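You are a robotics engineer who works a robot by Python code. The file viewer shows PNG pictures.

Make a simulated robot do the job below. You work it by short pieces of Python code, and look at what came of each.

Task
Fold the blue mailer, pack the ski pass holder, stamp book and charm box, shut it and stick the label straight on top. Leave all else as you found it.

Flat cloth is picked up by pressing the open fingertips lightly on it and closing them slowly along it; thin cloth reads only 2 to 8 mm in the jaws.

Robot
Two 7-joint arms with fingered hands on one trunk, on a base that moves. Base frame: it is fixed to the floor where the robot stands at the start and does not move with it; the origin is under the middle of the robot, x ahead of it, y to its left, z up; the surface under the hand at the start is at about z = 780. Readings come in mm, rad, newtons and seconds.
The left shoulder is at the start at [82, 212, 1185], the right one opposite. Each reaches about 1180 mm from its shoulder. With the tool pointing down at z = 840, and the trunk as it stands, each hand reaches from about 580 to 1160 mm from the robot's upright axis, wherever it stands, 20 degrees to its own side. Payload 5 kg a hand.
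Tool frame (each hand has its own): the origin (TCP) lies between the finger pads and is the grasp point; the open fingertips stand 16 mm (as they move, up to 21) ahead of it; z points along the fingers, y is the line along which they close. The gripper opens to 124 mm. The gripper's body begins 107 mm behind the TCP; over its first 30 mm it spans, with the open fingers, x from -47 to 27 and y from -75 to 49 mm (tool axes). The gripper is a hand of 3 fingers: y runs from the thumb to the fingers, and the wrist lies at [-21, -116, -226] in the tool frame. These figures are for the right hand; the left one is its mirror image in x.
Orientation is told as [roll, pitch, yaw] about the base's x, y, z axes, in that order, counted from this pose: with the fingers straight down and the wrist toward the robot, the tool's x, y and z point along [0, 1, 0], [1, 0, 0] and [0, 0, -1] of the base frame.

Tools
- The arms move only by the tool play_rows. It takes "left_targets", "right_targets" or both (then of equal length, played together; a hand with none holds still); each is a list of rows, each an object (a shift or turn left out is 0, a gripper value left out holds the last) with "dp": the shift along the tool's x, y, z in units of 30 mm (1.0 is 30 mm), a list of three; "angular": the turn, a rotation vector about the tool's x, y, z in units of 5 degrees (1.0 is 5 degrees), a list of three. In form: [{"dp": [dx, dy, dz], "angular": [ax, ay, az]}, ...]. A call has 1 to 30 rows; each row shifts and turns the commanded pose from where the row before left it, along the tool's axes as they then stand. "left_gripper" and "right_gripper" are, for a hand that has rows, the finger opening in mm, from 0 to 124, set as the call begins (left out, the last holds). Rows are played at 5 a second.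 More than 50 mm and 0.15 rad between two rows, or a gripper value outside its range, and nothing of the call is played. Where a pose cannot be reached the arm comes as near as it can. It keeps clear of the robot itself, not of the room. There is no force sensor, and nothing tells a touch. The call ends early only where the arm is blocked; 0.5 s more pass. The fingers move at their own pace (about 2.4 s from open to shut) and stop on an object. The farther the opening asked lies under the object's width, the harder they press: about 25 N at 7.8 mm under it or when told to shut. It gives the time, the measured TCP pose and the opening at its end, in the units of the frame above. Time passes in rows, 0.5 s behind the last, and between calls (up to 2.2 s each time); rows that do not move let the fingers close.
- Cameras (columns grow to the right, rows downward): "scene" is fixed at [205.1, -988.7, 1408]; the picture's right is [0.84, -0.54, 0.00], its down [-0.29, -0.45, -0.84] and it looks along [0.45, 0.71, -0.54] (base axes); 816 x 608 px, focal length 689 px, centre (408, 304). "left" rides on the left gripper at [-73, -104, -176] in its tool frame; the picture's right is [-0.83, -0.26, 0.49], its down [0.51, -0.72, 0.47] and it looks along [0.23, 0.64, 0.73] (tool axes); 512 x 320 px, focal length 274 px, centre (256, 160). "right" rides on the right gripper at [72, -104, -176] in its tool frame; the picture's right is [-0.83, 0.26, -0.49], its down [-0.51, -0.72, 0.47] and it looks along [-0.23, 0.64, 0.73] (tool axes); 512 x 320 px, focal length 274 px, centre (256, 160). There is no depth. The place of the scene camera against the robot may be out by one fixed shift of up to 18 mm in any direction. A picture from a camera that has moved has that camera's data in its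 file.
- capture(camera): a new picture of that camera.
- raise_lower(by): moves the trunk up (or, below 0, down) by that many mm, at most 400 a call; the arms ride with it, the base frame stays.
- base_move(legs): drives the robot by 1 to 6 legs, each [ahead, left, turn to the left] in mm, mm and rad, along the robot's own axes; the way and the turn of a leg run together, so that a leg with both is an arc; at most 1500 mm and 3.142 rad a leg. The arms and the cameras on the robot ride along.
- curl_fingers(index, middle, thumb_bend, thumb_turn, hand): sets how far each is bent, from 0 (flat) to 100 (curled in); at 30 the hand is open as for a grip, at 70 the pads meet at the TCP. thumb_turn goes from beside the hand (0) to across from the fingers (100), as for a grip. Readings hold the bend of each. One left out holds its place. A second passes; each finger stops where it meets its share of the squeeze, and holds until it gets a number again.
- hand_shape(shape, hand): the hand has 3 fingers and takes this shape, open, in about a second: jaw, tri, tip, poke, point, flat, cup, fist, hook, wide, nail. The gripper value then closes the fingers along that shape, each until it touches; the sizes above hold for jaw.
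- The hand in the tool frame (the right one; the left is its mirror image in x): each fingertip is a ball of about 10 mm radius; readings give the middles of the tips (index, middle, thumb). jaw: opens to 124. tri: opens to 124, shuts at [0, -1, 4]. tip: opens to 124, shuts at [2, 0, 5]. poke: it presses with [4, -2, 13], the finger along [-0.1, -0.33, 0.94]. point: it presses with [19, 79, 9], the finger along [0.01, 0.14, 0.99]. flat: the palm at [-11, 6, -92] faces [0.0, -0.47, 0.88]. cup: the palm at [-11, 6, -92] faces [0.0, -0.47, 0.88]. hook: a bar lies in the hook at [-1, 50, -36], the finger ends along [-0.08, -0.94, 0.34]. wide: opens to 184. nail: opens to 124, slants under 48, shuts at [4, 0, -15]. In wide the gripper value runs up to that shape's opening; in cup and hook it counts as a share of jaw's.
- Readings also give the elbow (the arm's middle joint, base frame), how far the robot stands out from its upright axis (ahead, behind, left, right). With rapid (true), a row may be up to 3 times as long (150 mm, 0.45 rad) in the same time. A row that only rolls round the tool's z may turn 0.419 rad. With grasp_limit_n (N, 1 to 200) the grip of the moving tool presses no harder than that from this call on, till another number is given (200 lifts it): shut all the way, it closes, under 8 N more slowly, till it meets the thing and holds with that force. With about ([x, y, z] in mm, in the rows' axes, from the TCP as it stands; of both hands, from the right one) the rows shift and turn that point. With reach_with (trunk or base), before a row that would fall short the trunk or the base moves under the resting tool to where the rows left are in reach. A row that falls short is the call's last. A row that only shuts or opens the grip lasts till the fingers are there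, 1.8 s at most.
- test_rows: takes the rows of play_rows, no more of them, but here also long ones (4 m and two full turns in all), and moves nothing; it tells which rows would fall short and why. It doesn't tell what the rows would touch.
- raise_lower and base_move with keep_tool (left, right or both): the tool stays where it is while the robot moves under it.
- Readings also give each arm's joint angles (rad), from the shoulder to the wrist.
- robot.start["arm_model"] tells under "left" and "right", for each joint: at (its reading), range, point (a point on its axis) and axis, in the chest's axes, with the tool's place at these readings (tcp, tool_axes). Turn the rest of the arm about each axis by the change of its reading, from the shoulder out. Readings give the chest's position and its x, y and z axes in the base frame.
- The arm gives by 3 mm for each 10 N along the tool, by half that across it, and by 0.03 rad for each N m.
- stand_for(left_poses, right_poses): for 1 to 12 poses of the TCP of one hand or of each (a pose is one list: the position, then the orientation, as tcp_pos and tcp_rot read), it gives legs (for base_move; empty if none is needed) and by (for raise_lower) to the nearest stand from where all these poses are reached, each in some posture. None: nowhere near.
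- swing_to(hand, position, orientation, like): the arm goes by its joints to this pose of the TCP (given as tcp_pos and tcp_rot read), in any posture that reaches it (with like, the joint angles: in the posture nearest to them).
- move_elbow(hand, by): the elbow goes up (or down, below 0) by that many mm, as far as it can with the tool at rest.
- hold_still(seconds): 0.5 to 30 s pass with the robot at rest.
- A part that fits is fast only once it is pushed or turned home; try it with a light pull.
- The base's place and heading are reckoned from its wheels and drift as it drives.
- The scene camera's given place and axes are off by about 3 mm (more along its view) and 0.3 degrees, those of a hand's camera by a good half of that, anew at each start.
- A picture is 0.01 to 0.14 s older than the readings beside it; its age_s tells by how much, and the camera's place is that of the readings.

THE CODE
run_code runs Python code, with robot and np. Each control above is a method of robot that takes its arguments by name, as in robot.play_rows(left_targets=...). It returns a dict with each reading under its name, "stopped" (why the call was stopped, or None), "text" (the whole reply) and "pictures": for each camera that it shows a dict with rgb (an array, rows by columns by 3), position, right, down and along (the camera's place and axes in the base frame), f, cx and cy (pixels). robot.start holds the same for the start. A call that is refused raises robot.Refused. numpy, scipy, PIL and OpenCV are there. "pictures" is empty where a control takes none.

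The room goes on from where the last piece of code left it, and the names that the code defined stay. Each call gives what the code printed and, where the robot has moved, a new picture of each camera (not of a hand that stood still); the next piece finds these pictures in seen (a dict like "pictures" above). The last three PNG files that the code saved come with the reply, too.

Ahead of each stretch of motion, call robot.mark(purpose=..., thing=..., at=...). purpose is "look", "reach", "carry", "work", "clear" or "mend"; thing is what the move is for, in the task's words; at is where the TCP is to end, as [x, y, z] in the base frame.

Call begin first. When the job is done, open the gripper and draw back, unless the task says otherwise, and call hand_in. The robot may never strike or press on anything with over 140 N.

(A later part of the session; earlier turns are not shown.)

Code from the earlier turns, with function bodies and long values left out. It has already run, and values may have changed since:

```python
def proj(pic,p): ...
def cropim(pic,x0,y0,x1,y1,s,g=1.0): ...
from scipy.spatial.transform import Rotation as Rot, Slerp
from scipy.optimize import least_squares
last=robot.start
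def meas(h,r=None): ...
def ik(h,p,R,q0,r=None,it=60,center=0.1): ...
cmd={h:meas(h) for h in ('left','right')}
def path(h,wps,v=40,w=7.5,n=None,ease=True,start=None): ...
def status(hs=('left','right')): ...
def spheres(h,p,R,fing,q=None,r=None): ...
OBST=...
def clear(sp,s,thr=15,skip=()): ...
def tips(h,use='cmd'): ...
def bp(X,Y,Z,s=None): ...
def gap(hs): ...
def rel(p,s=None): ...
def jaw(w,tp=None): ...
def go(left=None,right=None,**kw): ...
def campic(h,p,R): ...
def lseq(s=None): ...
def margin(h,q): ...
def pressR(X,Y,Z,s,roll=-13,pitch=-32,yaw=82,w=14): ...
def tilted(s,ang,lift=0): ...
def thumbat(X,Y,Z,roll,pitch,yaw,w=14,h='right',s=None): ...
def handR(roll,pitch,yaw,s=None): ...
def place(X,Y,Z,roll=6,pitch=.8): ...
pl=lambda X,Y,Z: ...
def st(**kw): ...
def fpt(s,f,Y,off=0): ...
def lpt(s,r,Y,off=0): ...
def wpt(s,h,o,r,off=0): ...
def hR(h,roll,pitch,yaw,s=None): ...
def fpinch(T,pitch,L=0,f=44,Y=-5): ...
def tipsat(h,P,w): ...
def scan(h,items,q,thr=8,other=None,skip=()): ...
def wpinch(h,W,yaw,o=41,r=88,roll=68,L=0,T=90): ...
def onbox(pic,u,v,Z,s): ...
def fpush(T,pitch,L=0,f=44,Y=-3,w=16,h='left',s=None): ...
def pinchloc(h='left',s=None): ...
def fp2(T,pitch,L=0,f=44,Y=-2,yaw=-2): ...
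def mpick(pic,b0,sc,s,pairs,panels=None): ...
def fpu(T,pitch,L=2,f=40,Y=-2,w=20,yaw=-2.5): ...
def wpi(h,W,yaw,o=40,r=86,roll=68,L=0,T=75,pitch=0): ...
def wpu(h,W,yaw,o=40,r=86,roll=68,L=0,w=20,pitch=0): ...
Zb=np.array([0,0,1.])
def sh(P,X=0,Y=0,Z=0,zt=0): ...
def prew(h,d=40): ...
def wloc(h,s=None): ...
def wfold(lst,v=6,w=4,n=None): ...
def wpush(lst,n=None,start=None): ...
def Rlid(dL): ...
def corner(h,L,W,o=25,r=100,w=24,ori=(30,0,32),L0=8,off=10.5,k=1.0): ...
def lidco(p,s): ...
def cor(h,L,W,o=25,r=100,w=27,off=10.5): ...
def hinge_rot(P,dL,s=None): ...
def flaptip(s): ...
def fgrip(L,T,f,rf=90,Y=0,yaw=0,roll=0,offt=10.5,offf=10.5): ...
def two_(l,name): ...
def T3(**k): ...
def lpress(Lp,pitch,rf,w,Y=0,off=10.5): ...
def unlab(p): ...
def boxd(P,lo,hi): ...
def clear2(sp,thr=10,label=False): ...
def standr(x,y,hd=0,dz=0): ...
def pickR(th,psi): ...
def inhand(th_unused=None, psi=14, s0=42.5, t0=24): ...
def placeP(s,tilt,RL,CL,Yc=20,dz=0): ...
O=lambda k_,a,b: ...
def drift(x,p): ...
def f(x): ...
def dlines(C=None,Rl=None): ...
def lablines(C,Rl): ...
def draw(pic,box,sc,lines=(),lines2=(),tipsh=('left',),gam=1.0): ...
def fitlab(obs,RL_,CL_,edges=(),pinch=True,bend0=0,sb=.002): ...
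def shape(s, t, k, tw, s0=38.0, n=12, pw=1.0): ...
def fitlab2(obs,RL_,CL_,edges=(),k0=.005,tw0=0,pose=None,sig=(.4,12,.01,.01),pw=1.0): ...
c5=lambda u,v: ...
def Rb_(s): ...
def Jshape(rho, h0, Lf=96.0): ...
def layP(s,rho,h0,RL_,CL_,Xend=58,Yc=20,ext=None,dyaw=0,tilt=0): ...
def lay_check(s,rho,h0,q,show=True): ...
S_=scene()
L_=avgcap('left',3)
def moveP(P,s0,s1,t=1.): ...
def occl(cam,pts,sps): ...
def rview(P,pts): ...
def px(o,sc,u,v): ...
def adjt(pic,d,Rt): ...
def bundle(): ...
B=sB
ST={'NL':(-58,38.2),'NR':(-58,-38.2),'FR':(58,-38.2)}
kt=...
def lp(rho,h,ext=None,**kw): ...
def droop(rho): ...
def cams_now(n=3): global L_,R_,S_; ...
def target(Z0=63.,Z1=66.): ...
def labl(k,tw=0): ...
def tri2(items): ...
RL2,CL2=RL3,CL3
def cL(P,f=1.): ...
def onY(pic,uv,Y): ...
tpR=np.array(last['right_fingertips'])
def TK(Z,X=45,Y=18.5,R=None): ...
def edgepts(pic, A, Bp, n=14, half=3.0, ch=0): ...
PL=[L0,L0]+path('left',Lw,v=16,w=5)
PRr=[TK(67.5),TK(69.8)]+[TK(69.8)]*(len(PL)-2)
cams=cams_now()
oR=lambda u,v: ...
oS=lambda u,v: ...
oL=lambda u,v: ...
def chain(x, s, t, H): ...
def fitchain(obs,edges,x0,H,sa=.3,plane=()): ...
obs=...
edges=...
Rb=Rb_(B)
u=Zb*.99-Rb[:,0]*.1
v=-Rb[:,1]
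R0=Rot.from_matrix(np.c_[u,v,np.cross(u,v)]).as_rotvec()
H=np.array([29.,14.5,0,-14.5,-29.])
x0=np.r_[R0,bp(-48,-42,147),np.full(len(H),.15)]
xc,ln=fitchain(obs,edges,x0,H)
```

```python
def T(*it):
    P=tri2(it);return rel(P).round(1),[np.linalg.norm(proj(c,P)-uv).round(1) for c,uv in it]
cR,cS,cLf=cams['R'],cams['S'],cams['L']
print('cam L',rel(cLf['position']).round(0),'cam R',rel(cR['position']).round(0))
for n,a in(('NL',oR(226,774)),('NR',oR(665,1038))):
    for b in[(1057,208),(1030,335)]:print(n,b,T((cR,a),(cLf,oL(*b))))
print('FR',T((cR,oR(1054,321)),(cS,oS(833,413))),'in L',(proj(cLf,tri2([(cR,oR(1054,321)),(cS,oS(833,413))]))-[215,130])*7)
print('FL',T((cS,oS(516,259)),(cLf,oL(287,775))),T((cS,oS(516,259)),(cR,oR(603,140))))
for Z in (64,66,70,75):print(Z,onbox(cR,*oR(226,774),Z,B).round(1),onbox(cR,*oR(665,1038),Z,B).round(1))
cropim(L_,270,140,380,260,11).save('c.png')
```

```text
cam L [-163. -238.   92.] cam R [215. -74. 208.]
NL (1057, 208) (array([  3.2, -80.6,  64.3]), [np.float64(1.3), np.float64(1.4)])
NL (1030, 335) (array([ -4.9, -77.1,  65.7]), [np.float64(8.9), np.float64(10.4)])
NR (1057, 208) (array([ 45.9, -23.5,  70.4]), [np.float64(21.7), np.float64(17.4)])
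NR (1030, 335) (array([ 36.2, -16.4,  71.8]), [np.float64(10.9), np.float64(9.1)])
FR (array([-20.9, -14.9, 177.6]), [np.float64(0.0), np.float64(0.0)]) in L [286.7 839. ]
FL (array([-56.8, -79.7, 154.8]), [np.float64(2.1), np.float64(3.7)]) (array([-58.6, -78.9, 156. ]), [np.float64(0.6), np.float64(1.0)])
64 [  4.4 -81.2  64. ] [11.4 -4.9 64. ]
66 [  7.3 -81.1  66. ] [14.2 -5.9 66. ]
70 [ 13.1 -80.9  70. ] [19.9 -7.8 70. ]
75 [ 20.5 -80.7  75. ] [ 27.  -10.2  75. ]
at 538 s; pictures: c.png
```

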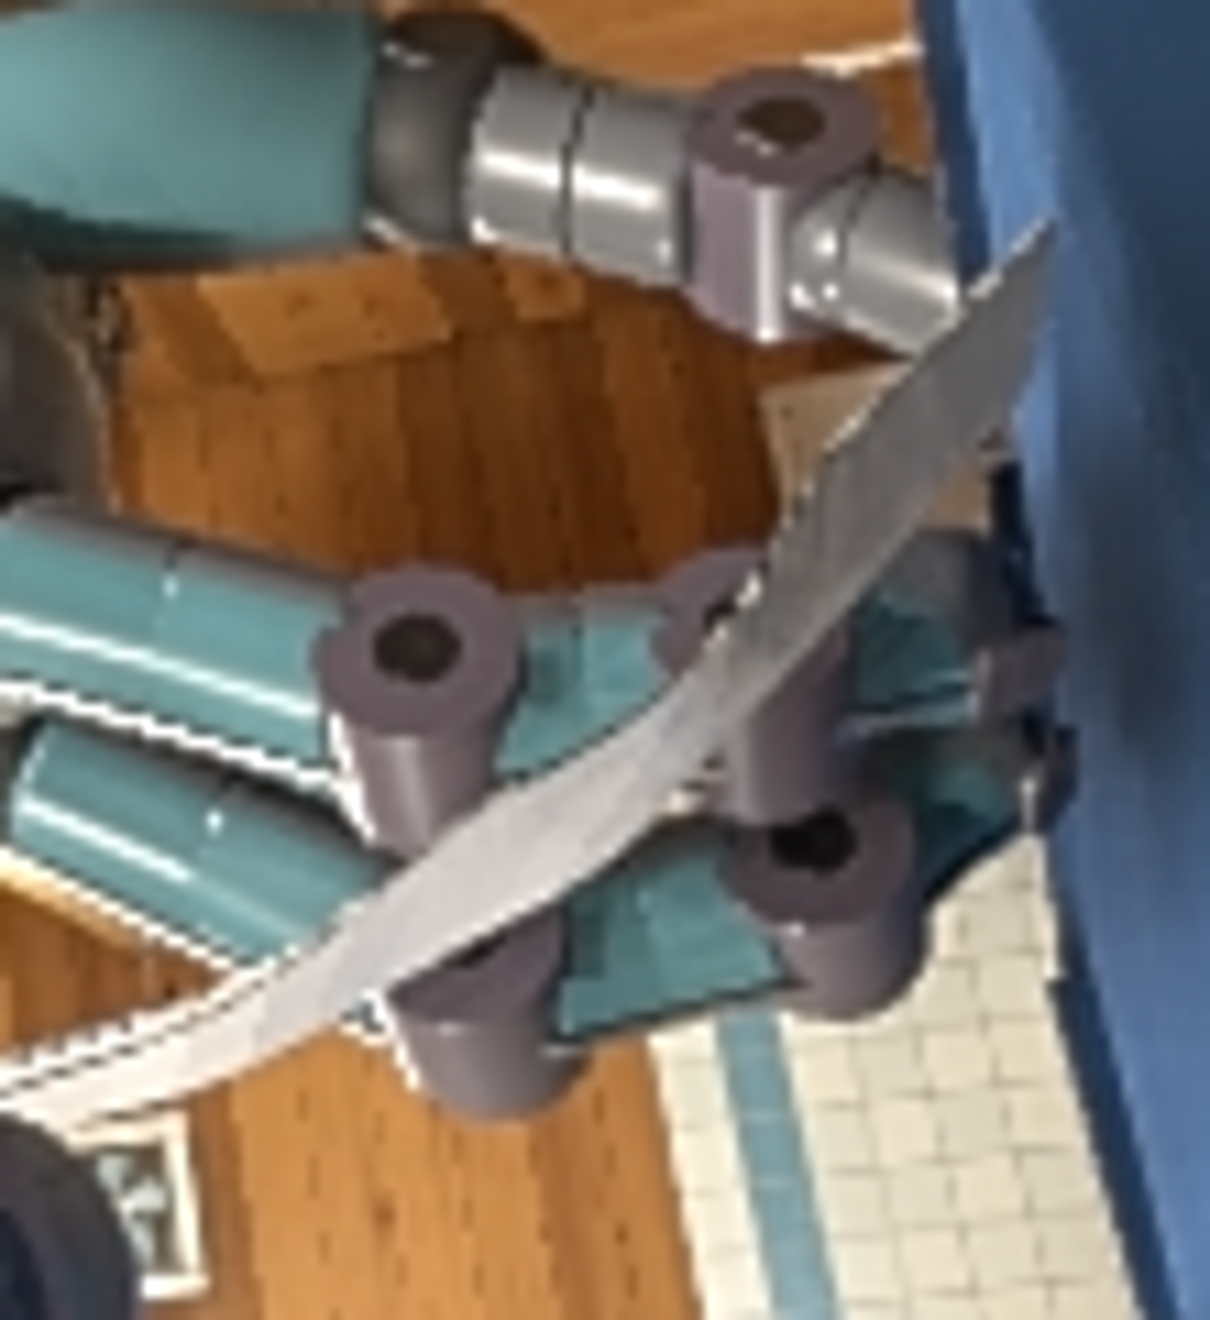

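```python
print('NR',T((cR,oR(665,1038)),(cLf,oL(905,372))))
obs=[(cR,(-58,38.2),oR(226,774)),(cR,(-58,-38.2),oR(665,1038)),(cR,(58,-38.2),oR(1054,321)),(cS,(58,38.2),oS(516,259)),(cS,(58,-38.2),oS(833,413)),(cR,(58,38.2),oR(603,140)),
     (cLf,(-58,38.2),oL(1057,208)),(cLf,(-58,-38.2),oL(905,372))]
edges=[(cLf,-38.2,oL(*uv)) for uv in[(845,465),(800,515),(700,570),(610,650),(530,695),(470,720)]]+[(cLf,38.2,oL(*uv)) for uv in[(1030,335),(830,560),(740,640),(545,745),(450,778)]]
edges+=[(cR,38.2,oR(*uv)) for uv in[(325,630),(410,530),(475,405),(535,300)]]+[(cR,-38.2,oR(*uv)) for uv in[(785,845),(845,735),(1000,420)]]+[(cS,38.2,oS(490,535)),(cS,38.2,oS(440,640)),(cS,-38.2,oS(805,700))]
x0=xc.copy();x0[6:]=.12
xc,ln=fitchain(obs,edges,x0,H,sa=.15)
Rtab=meas('left')[1].T@Rot.from_rotvec(xc[:3]).as_matrix();print('tab turn in tool frame',np.degrees(Rot.from_matrix(Rtab@RL2.T).as_rotvec()).round(1))
th=tips('left','meas')[2];print('thumb in tab frame',(Rot.from_rotvec(xc[:3]).as_matrix().T@(th-xc[3:6])+[46,0,0]).round(1),'before',(RL2.T@(np.array([-.5,-4.9,2])-CL2)).round(1))
draw(cLf,(215,130,395,300),7,ln,(),tipsh=()).save('c.png');draw(cR,(130,0,350,200),6,ln,(),tipsh=()).save('b.png')
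```

```text
NR (array([ 41.1, -15.4,  83.6]), [np.float64(1.6), np.float64(1.2)])
res [ 0.4  1.  -9.2 -3.7 -0.9 -1.6  3.2  1.2 -1.2 -0.8  1.7  0.5 11.5  0.3 -0.4 -0.3  1.1 -1.  -7.3 -1.9 -1.5 -9.3  1.7  6.4 12.5  0.6  0.9  7.3  2.3  0.8  3.9
 -4.8 -3.6  0.7 -1.   3.4 -5.4]
hinges [ 32.8 -28.3   9.5   7.4  13.7]
tab axes (box) [[-0.3, -0.151, 0.942], [-0.512, -0.807, -0.293], [0.805, -0.57, 0.165]]
[[-59.9, -77.4, 155.5], [-51.2, -73.0, 128.2], [-41.2, -75.7, 118.0], [-36.0, -74.1, 104.6], [-28.9, -74.0, 91.9], [-20.6, -75.0, 80.1], [-0.1, -80.9, 60.5]]
[[-20.8, -15.7, 177.9], [-12.1, -11.3, 150.6], [-2.1, -14.0, 140.4], [3.2, -12.4, 127.0], [10.2, -12.3, 114.3], [18.5, -13.3, 102.5], [39.0, -19.2, 82.9]]
tab turn in tool frame [-34.8   8.5  11.4]
thumb in tab frame [48.  32.8 -5.7] before [42.4 26.5 -6.4]
at 538 s; pictures: c.png, b.png
```

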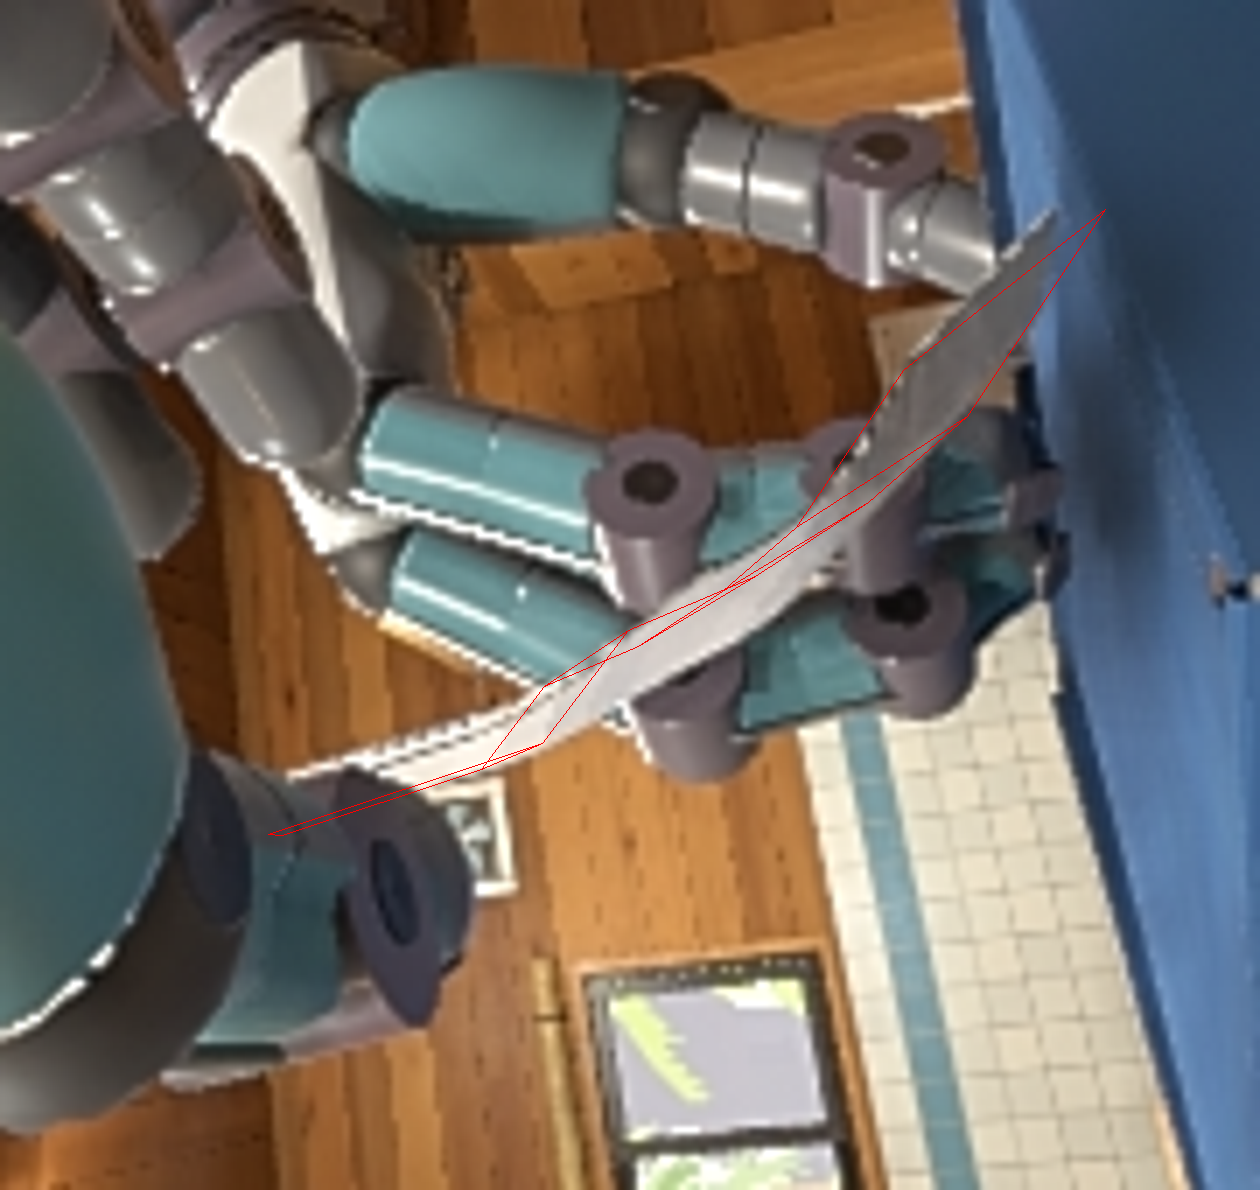

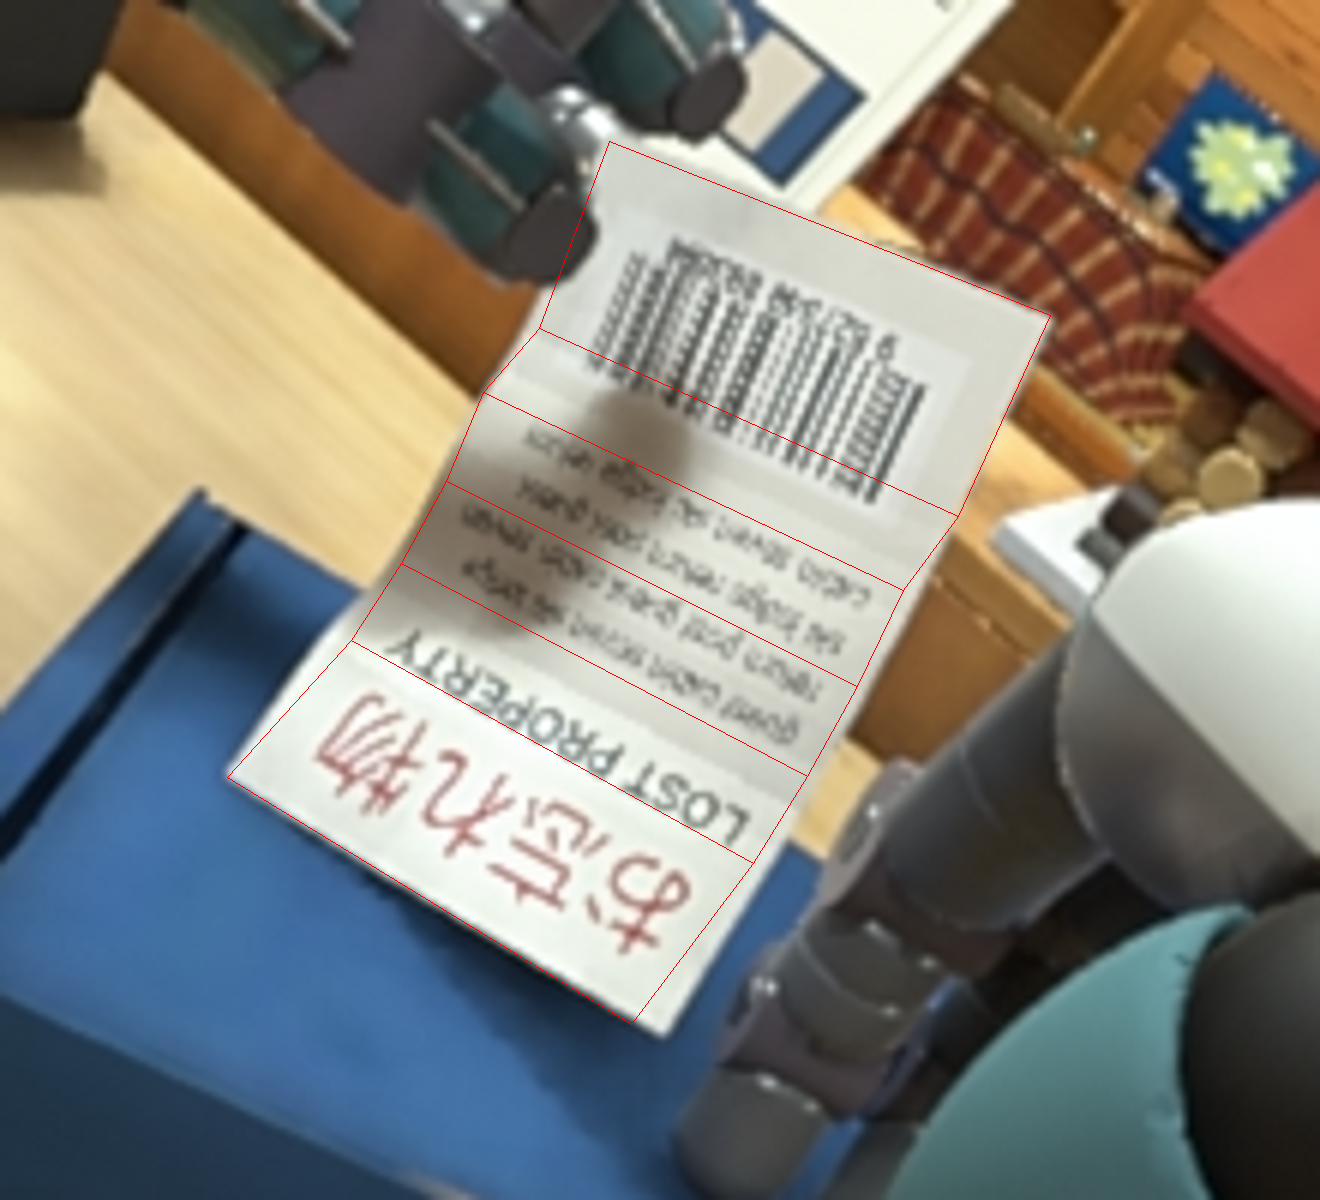

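```python
C4={'NL':bp(3.2,-80.6,64.3),'NR':bp(41.1,-15.4,83.6),'FL':bp(-58,-79,156),'FR':bp(-20.9,-14.9,177.6)}
ST['FL']=(58,38.2)
def fit3(C4,edges,x0):
    def pt(x,s,t):return x[3:6]+Rot.from_rotvec(x[:3]).as_matrix()@shape(s,t,x[6],0,pw=1)
    def f(x):
        r=[]
        for n in C4:r+=list((pt(x,*ST[n])-C4[n])/1.5)
        E={t:np.array([pt(x,s,t) for s in np.linspace(-58,58,13)]) for t in(38.2,-38.2)}
        for pic,t,uv in edges:
            U=proj(pic,E[t]);a=U[:-1];d=U[1:]-a;k=np.clip(((uv-a)*d).sum(1)/(d*d).sum(1),0,1);i=np.linalg.norm(a+k[:,None]*d-uv,axis=1).argmin();w=uv-a[i]
            r.append((d[i,0]*w[1]-d[i,1]*w[0])/np.linalg.norm(d[i])/2)
        return np.array(r)
    so=least_squares(f,x0,x_scale=[.1,.1,.1,3,3,3,.001],loss='soft_l1');x=so.x;print(so.fun.round(1),'bend',np.degrees(x[6]*48).round(1))
    ln=[pt(x,s,-38.2) for s in np.linspace(-58,58,13)]+[pt(x,s,38.2) for s in np.linspace(58,-58,13)]
    return Rot.from_rotvec(x[:3]).as_matrix(),x[3:6],[ln+ln[:1]]
Rw,Cw,ln=fit3(C4,edges,np.r_[xc[:3],bp(-25,-45,112),-.012])
p,R=meas('left');RL4=R.T@Rw;CL4=R.T@(Cw-p)
print((Rb_(B).T@Rw).T.round(3).tolist(),'turn in tool frame',np.degrees(Rot.from_matrix(RL4@RL2.T).as_rotvec()).round(1),'thumb',(Rw.T@(th-Cw)).round(1))
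draw(cLf,(215,130,395,300),5,ln,(),tipsh=()).save('c.png')
RL2b,CL2b=RL2,CL2;RL2,CL2=RL4,CL4
q=np.array(last['left_joint angles']);SPL={}
for rho,h in [(55,95),(45,85),(45,65),(45,45),(45,30),(40,26),(55,32),(60,35)]:
    P=lp(rho,h,None if h<80 else droop(rho)[1]);q,er=ik('left',*P,q,it=120,center=.03);sp=spheres('left',*P,jaw(40),q);SPL[rho,h]=sp
    print(rho,h,np.round(Jshape(rho,h),1),rel(P[0]).round(0),round(er,1),q.round(2),clear2(sp,35),clear(sp,B,12,skip=tuple(OBST)),[rel(P[0]+P[1]@t).round(0).tolist() for t in np.array(last['left_fingertips'])])
```

```text
[ 1.  -0.2 -3.1 -0.2  1.8 -0.3  1.  -0.1 -0.4 -0.4  0.9  0.8 -1.  -0.8  1.7  1.8  2.4  2.9 -1.3 -1.7 -2.  -1.3 -1.  -2.1 -1.1 -1.7 -0.8  1.2  0.5 -0.1 -0.7
 -1.8  0.6] bend -31.5
[[-0.311, -0.163, 0.936], [-0.501, -0.809, -0.307], [0.807, -0.565, 0.17]] turn in tool frame [-34.5   9.4  11.1] thumb [48.2 32.5 -6.7]
55 95 [17.2  0.  91.7] [ 27.  -3. 181.] 0.0 [ 1.9  0.5 -1.6  1.9 -0.1 -0.1  0.7] {} {} [[55.0, 9.0, 187.0], [39.0, 18.0, 205.0], [3.0, -13.0, 163.0]]
45 85 [42.4  0.  72.7] [ 13.  -3. 173.] 0.0 [ 1.8  0.5 -1.5  1.8 -0.  -0.   0.7] {} {} [[39.0, 9.0, 184.0], [20.0, 18.0, 198.0], [-8.0, -13.0, 150.0]]
45 65 [70.6  0.  41.4] [ -4.  -3. 153.] 0.0 [ 1.7  0.5 -1.5  1.8 -0.1  0.   0.7] {} {} [[22.0, 9.0, 164.0], [4.0, 18.0, 178.0], [-25.0, -13.0, 130.0]]
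45 45 [83.8  0.  19.8] [-17.  -3. 133.] 0.0 [ 1.7  0.5 -1.5  1.7 -0.1  0.1  0.7] {} {} [[9.0, 9.0, 144.0], [-9.0, 18.0, 158.0], [-38.0, -13.0, 110.0]]
45 30 [89.   0.   5.5] [-22.  -3. 118.] 0.0 [ 1.7  0.5 -1.5  1.7 -0.2  0.1  0.8] {} {} [[4.0, 9.0, 129.0], [-14.0, 18.0, 143.0], [-43.0, -13.0, 95.0]]
40 26 [90.7  0.   4. ] [-26.  -3. 115.] 0.0 [ 1.6  0.5 -1.4  1.7 -0.2  0.1  0.8] {} {} [[-1.0, 9.0, 128.0], [-20.0, 18.0, 141.0], [-45.0, -13.0, 90.0]]
55 32 [86.8  0.   3. ] [-16.  -3. 118.] 0.0 [ 1.8  0.5 -1.6  1.8 -0.3  0.   0.8] {} {} [[12.0, 9.0, 124.0], [-4.0, 18.0, 142.0], [-40.0, -13.0, 100.0]]
60 35 [85.   0.   3.8] [-12.  -3. 120.] 0.0 [ 1.8  0.5 -1.6  1.8 -0.2 -0.   0.7] {} {} [[16.0, 9.0, 124.0], [2.0, 18.0, 142.0], [-38.0, -13.0, 104.0]]
at 538 s; pictures: c.png
```

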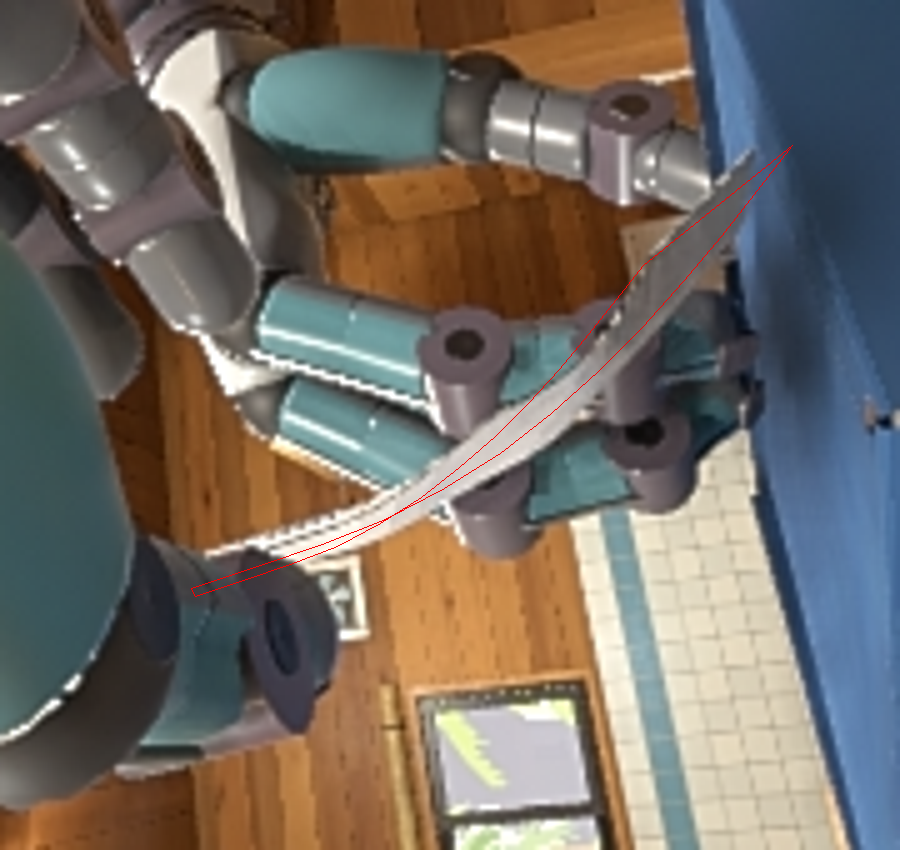

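```python
RL2=RL4@Rot.from_rotvec([0,-np.radians(6),0]).as_matrix();CL2=CL4+(RL4-RL2)@np.array([46,0,0.])
print((Rb_(B).T@meas('left')[1]@RL2).T.round(3).tolist())
def freecorners(p,R,k0=.0037):
    Rw=R@RL2;k=kt[0]*(Rw[2,2]-.12*Rw[2,0])/np.cos(np.radians(64.2));return [rel(p+R@(CL2+RL2@shape(-58,t,k,0,pw=2))) for t in(38.2,-38.2)]
dr,ex=droop(40);Ph=lp(40,dr+13,ex,Xend=55)
L0=cmd['left'];Rm=Slerp([0,1],Rot.from_matrix([L0[1],Ph[1]]))
PL=[L0]+path('left',[(L0[0]*.88+Ph[0]*.12+[0,0,19],Rm(.22).as_matrix()),(L0[0]*.4+Ph[0]*.6+[0,0,15],Rm(.7).as_matrix()),Ph],v=16,w=5)
Psb=(bp(125,45,102),handR(0,-36,-16))
PA=path('right',[(cmd['right'][0]+Rb_(B)@np.array([6,3,20.]),cmd['right'][1]),Psb],v=18,w=4.5)
qL=np.array(last['left_joint angles']);qR=np.array(last['right_joint angles'])
for i,(p,R) in enumerate(PL):
    qL,e=ik('left',p,R,qL,center=.02,it=25);sp=spheres('left',p,R,jaw(40),qL)
    Pr=PA[min(i,len(PA)-1)];qR,e2=ik('right',*Pr,qR,center=.02,it=40);spr=spheres('right',*Pr,jaw(30),qR)
    print(i,round(e,1),round(e2,1),clear2(sp,25),clear2(spr,25),clear(spr,B,8,skip=tuple(OBST)),gap([sp,spr])[0],[c.round(0).tolist() for c in freecorners(p,R)],rel(Pr[0]+Pr[1]@tpR[0]).round(0))
pts=[bp(58,-18,64),bp(58,58,64),bp(0,58,70),bp(0,-18,70),bp(-50,58,100)];c,uv=rview(Psb,pts);print(qR.round(2),'scene',occl(np.array(S_['position']),pts,[spr]),'right',occl(c,pts,[spr]),uv.tolist())
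```

```text
[[-0.225, -0.221, 0.949], [-0.501, -0.809, -0.307], [0.836, -0.545, 0.071]]
0 0.0 0.0 {} {} {('index', 'L'): 6.5, ('middle', 'L'): 6.1} 75.3 [[-34.0, -55.0, 45.0], [4.0, 7.0, 69.0]] [45.  7. 80.]
1 0.0 0.0 {} {} {} 80.1 [[-31.0, -55.0, 51.0], [5.0, 8.0, 74.0]] [52. 11. 93.]
2 0.0 0.0 {} {} {} 87.0 [[-25.0, -56.0, 60.0], [7.0, 10.0, 83.0]] [ 60.  16. 100.]
3 0.0 0.0 {} {} {} 94.1 [[-19.0, -55.0, 65.0], [10.0, 12.0, 86.0]] [ 69.  23. 105.]
4 0.0 0.0 {} {} {} 102.2 [[-12.0, -53.0, 67.0], [13.0, 16.0, 87.0]] [ 80.  30. 110.]
5 0.0 0.0 {} {} {} 111.6 [[-4.0, -51.0, 68.0], [17.0, 20.0, 87.0]] [ 93.  39. 113.]
6 0.0 0.0 {} {} {} 112.7 [[4.0, -47.0, 70.0], [21.0, 25.0, 86.0]] [100.  43. 113.]
7 0.0 0.0 {} {} {} 105.8 [[12.0, -43.0, 72.0], [26.0, 31.0, 85.0]] [100.  43. 113.]
8 0.0 0.0 {} {} {} 99.0 [[21.0, -39.0, 73.0], [32.0, 36.0, 84.0]] [100.  43. 113.]
9 0.0 0.0 {} {} {} 92.0 [[30.0, -34.0, 75.0], [37.0, 42.0, 83.0]] [100.  43. 113.]
10 0.0 0.0 {} {} {} 84.5 [[40.0, -28.0, 75.0], [44.0, 48.0, 80.0]] [100.  43. 113.]
11 0.0 0.0 {} {} {} 76.9 [[50.0, -21.0, 75.0], [51.0, 55.0, 77.0]] [100.  43. 113.]
12 0.0 0.0 {} {} {} 73.6 [[54.0, -18.0, 75.0], [54.0, 58.0, 75.0]] [100.  43. 113.]
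[ 0.2  1.3  0.   2.2  0.7 -0.2  0.6] scene [-7, -1, 12, -4, 52] right [52, 18, 21, 53, 30] [[156.0, 183.0], [226.0, 210.0], [219.0, 178.0], [159.0, 151.0], [223.0, 142.0]]
at 538 s; pictures: none, as the robot has not moved
```

```python
PL=path('left',[(L0[0]*.93+Ph[0]*.07+[0,0,26],Rm(.18).as_matrix()),(L0[0]*.4+Ph[0]*.6+[0,0,18],Rm(.7).as_matrix()),Ph],v=16,w=5)
robot.mark(purpose="mend",thing="label",at=[float(x) for x in Ph[0]])
r=go(left=PL,right=PA,quiet=True);status()
cams=cams_now()
k=kt[0]*np.cos(np.radians(49))/np.cos(np.radians(64.2));ln=labl(k)
draw(cams['R'],(120,60,300,230),7,ln,target()).save('b.png');draw(cams['L'],(230,110,430,310),6,ln,target()).save('c.png');draw(cams['S'],(420,330,610,520),6,ln,target()).save('a.png')
```

```text
left tcp [ 615.1 -509.4  964. ] rpy [  37.9  -49.4 -119.1] | off cmd [-2.5 -2.  -1.9] [ 0.2 -0.1 -0.1] | open 41.0 wide [57.0, 57.0, 56.0, 100.0]
   tips [[-8.7, 28.9, 5.7], [16.0, 29.3, 4.8], [0.5, -31.0, 3.4]] -> [[599.4, -530.7, 979.6], [621.7, -529.6, 990.2], [626.2, -494.6, 938.9]] q [1.656, 0.499, -1.396, 1.775, -0.052, 0.058, 0.819] elbow [556.8, 185.5, 1002.4]
right tcp [ 527.  -605.1  889.4] rpy [ -0.1 -35.8   9.9] | off cmd [ 1.  -0.3 -0.3] [-0.1  0.2  0.1] | open 30.2 wide [60.0, 60.0, 61.0, 100.0]
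   tips [[8.5, 26.0, 4.8], [-16.2, 24.6, 5.2], [0.0, -26.2, 3.7]] -> [[549.1, -592.6, 900.7], [552.4, -617.1, 899.6], [508.2, -608.4, 871.1]] q [0.22, 1.358, 0.01, 2.154, 0.576, -0.201, 0.674] elbow [-118.3, -757.6, 1080.6]
at 542 s; pictures: scene, right, left, b.png, c.png, a.png
```

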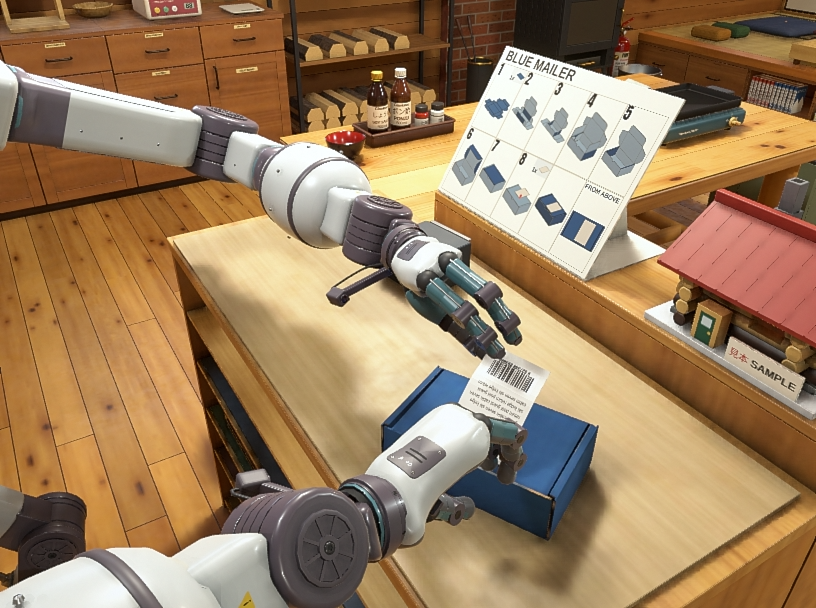

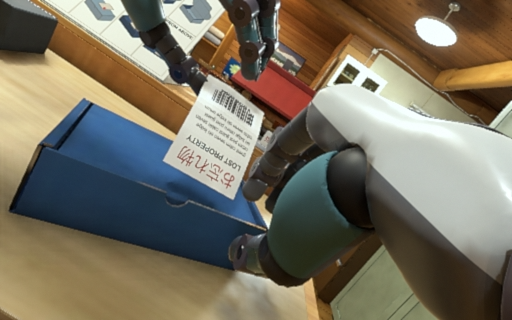

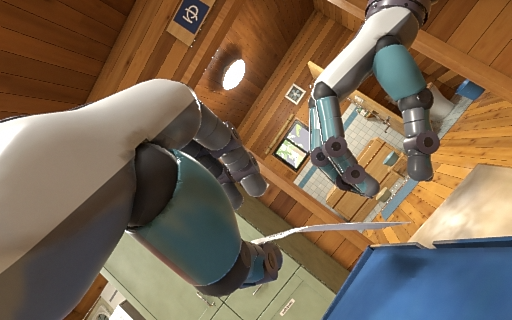

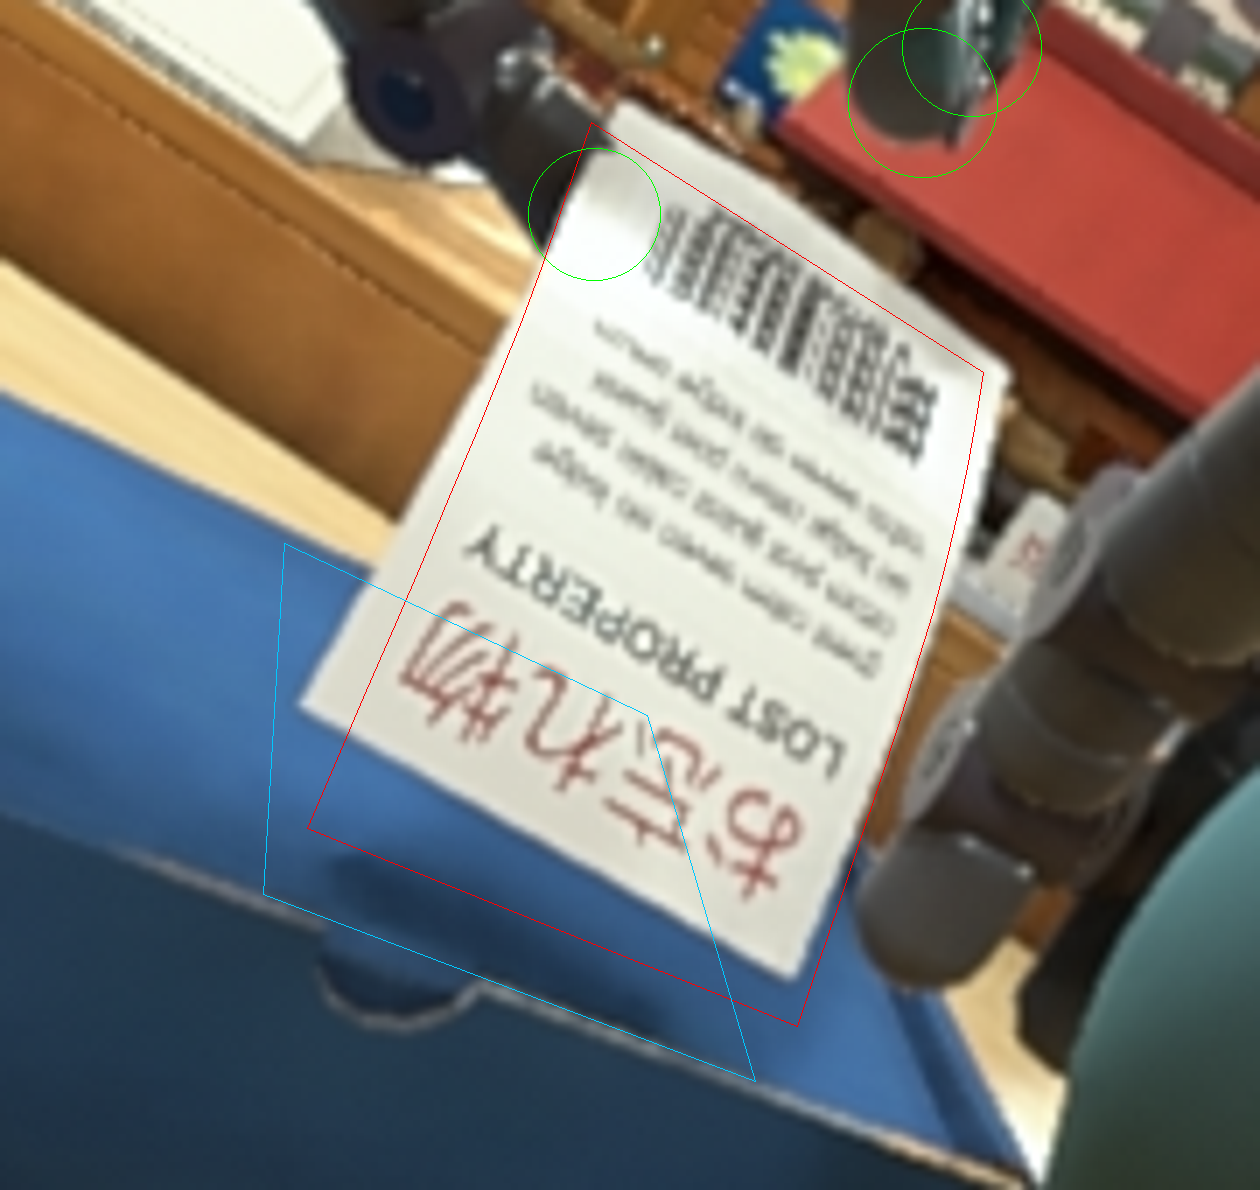

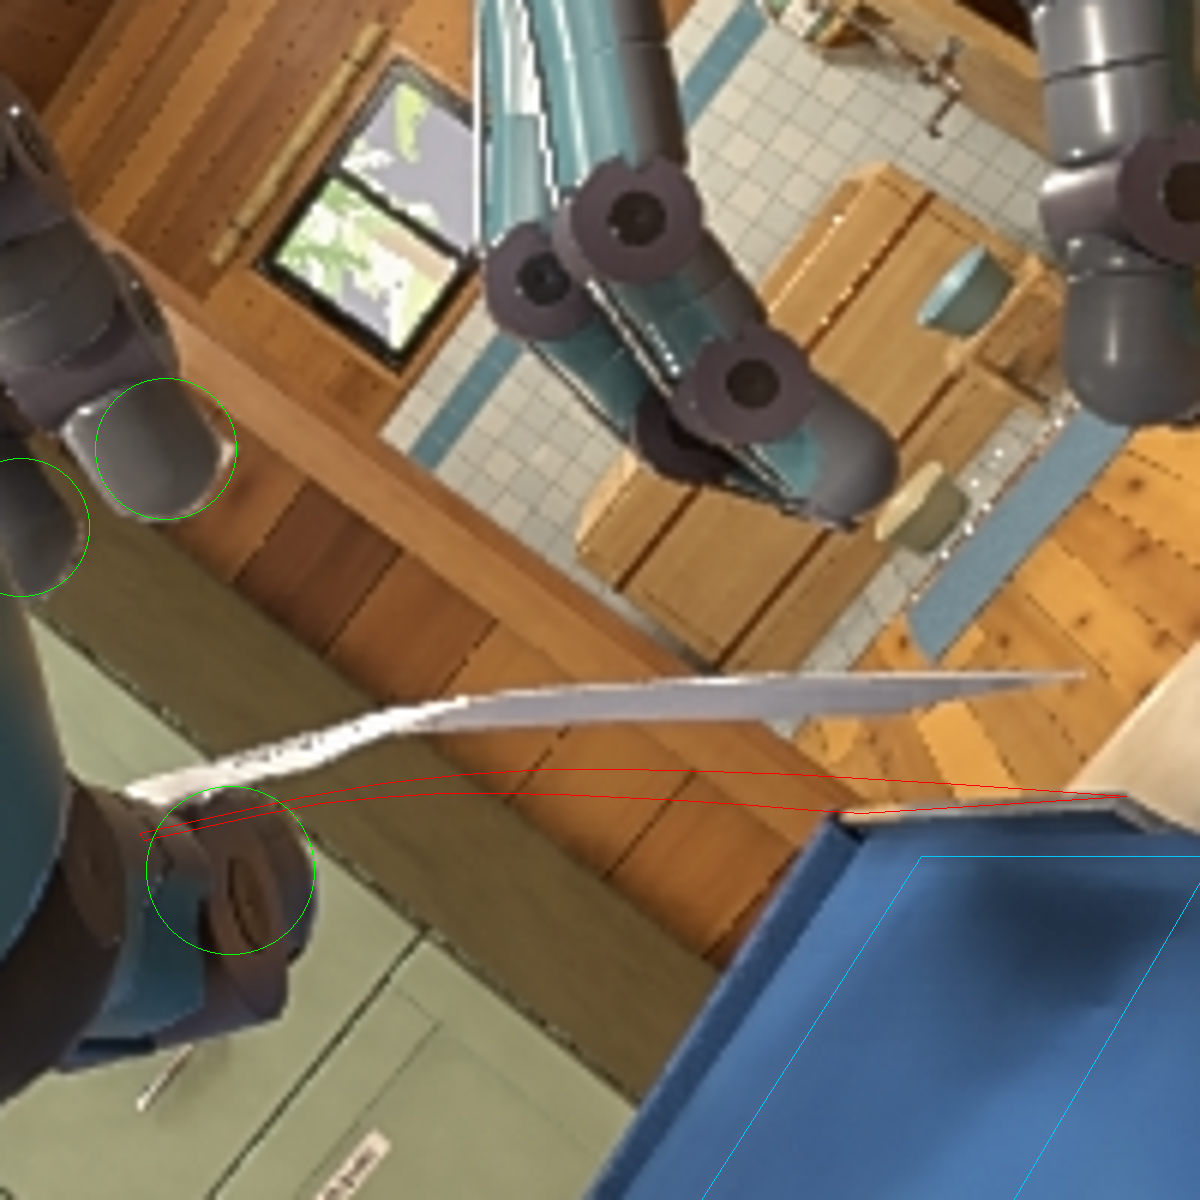

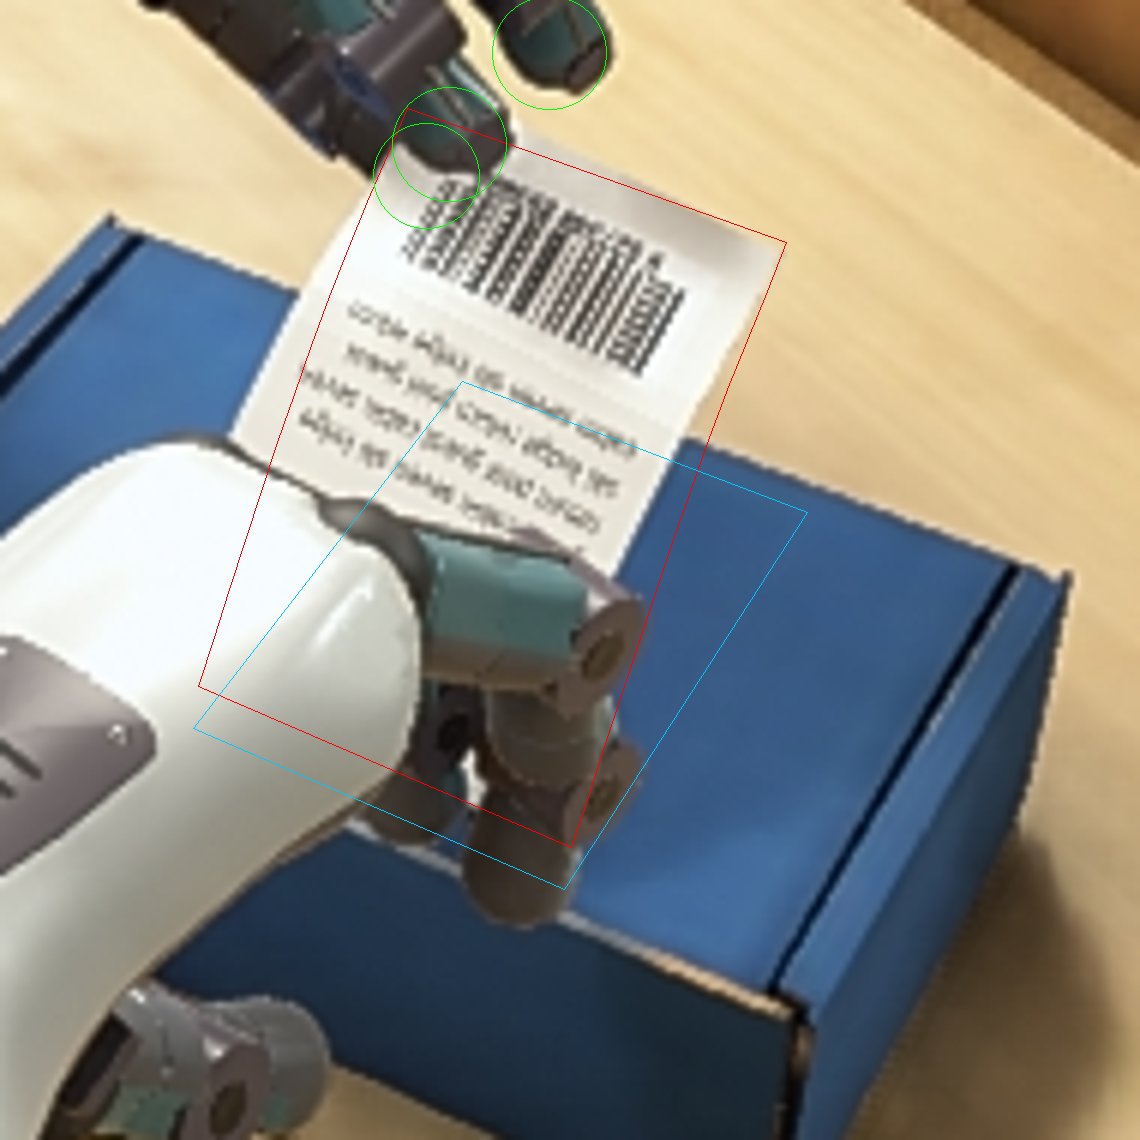

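```python
def boxlines(s=None):
    s=s or B;hx,hy,Hh=67.3,109.4,65.6
    top=[bp(hx,-hy,Hh,s),bp(hx,hy,Hh,s)],[bp(-hx,-hy,Hh,s),bp(hx,-hy,Hh,s),bp(hx,-hy,0,s),bp(hx,hy,0,s),bp(hx,hy,Hh,s),bp(-hx,hy,Hh,s)]
    return [top[1],[bp(65.5,-104.3,64.7,s),bp(65.5,-11,64.7,s),bp(65.5,0,53.7,s),bp(65.5,11,64.7,s),bp(65.5,104.3,64.7,s)],[bp(64,-99,63,s),bp(-64.5,-99,65.5,s),bp(-64.5,99,65.5,s),bp(64,99,63,s)]]
draw(cams['R'],(0,60,290,280),4.6,(),boxlines(),tipsh=()).save('b.png');draw(cams['L'],(300,200,512,320),6,(),boxlines(),tipsh=()).save('c.png');draw(cams['S'],(370,335,610,545),5.4,(),boxlines(),tipsh=()).save('a.png')
```

```text
at 542 s; pictures: b.png, c.png, a.png
```

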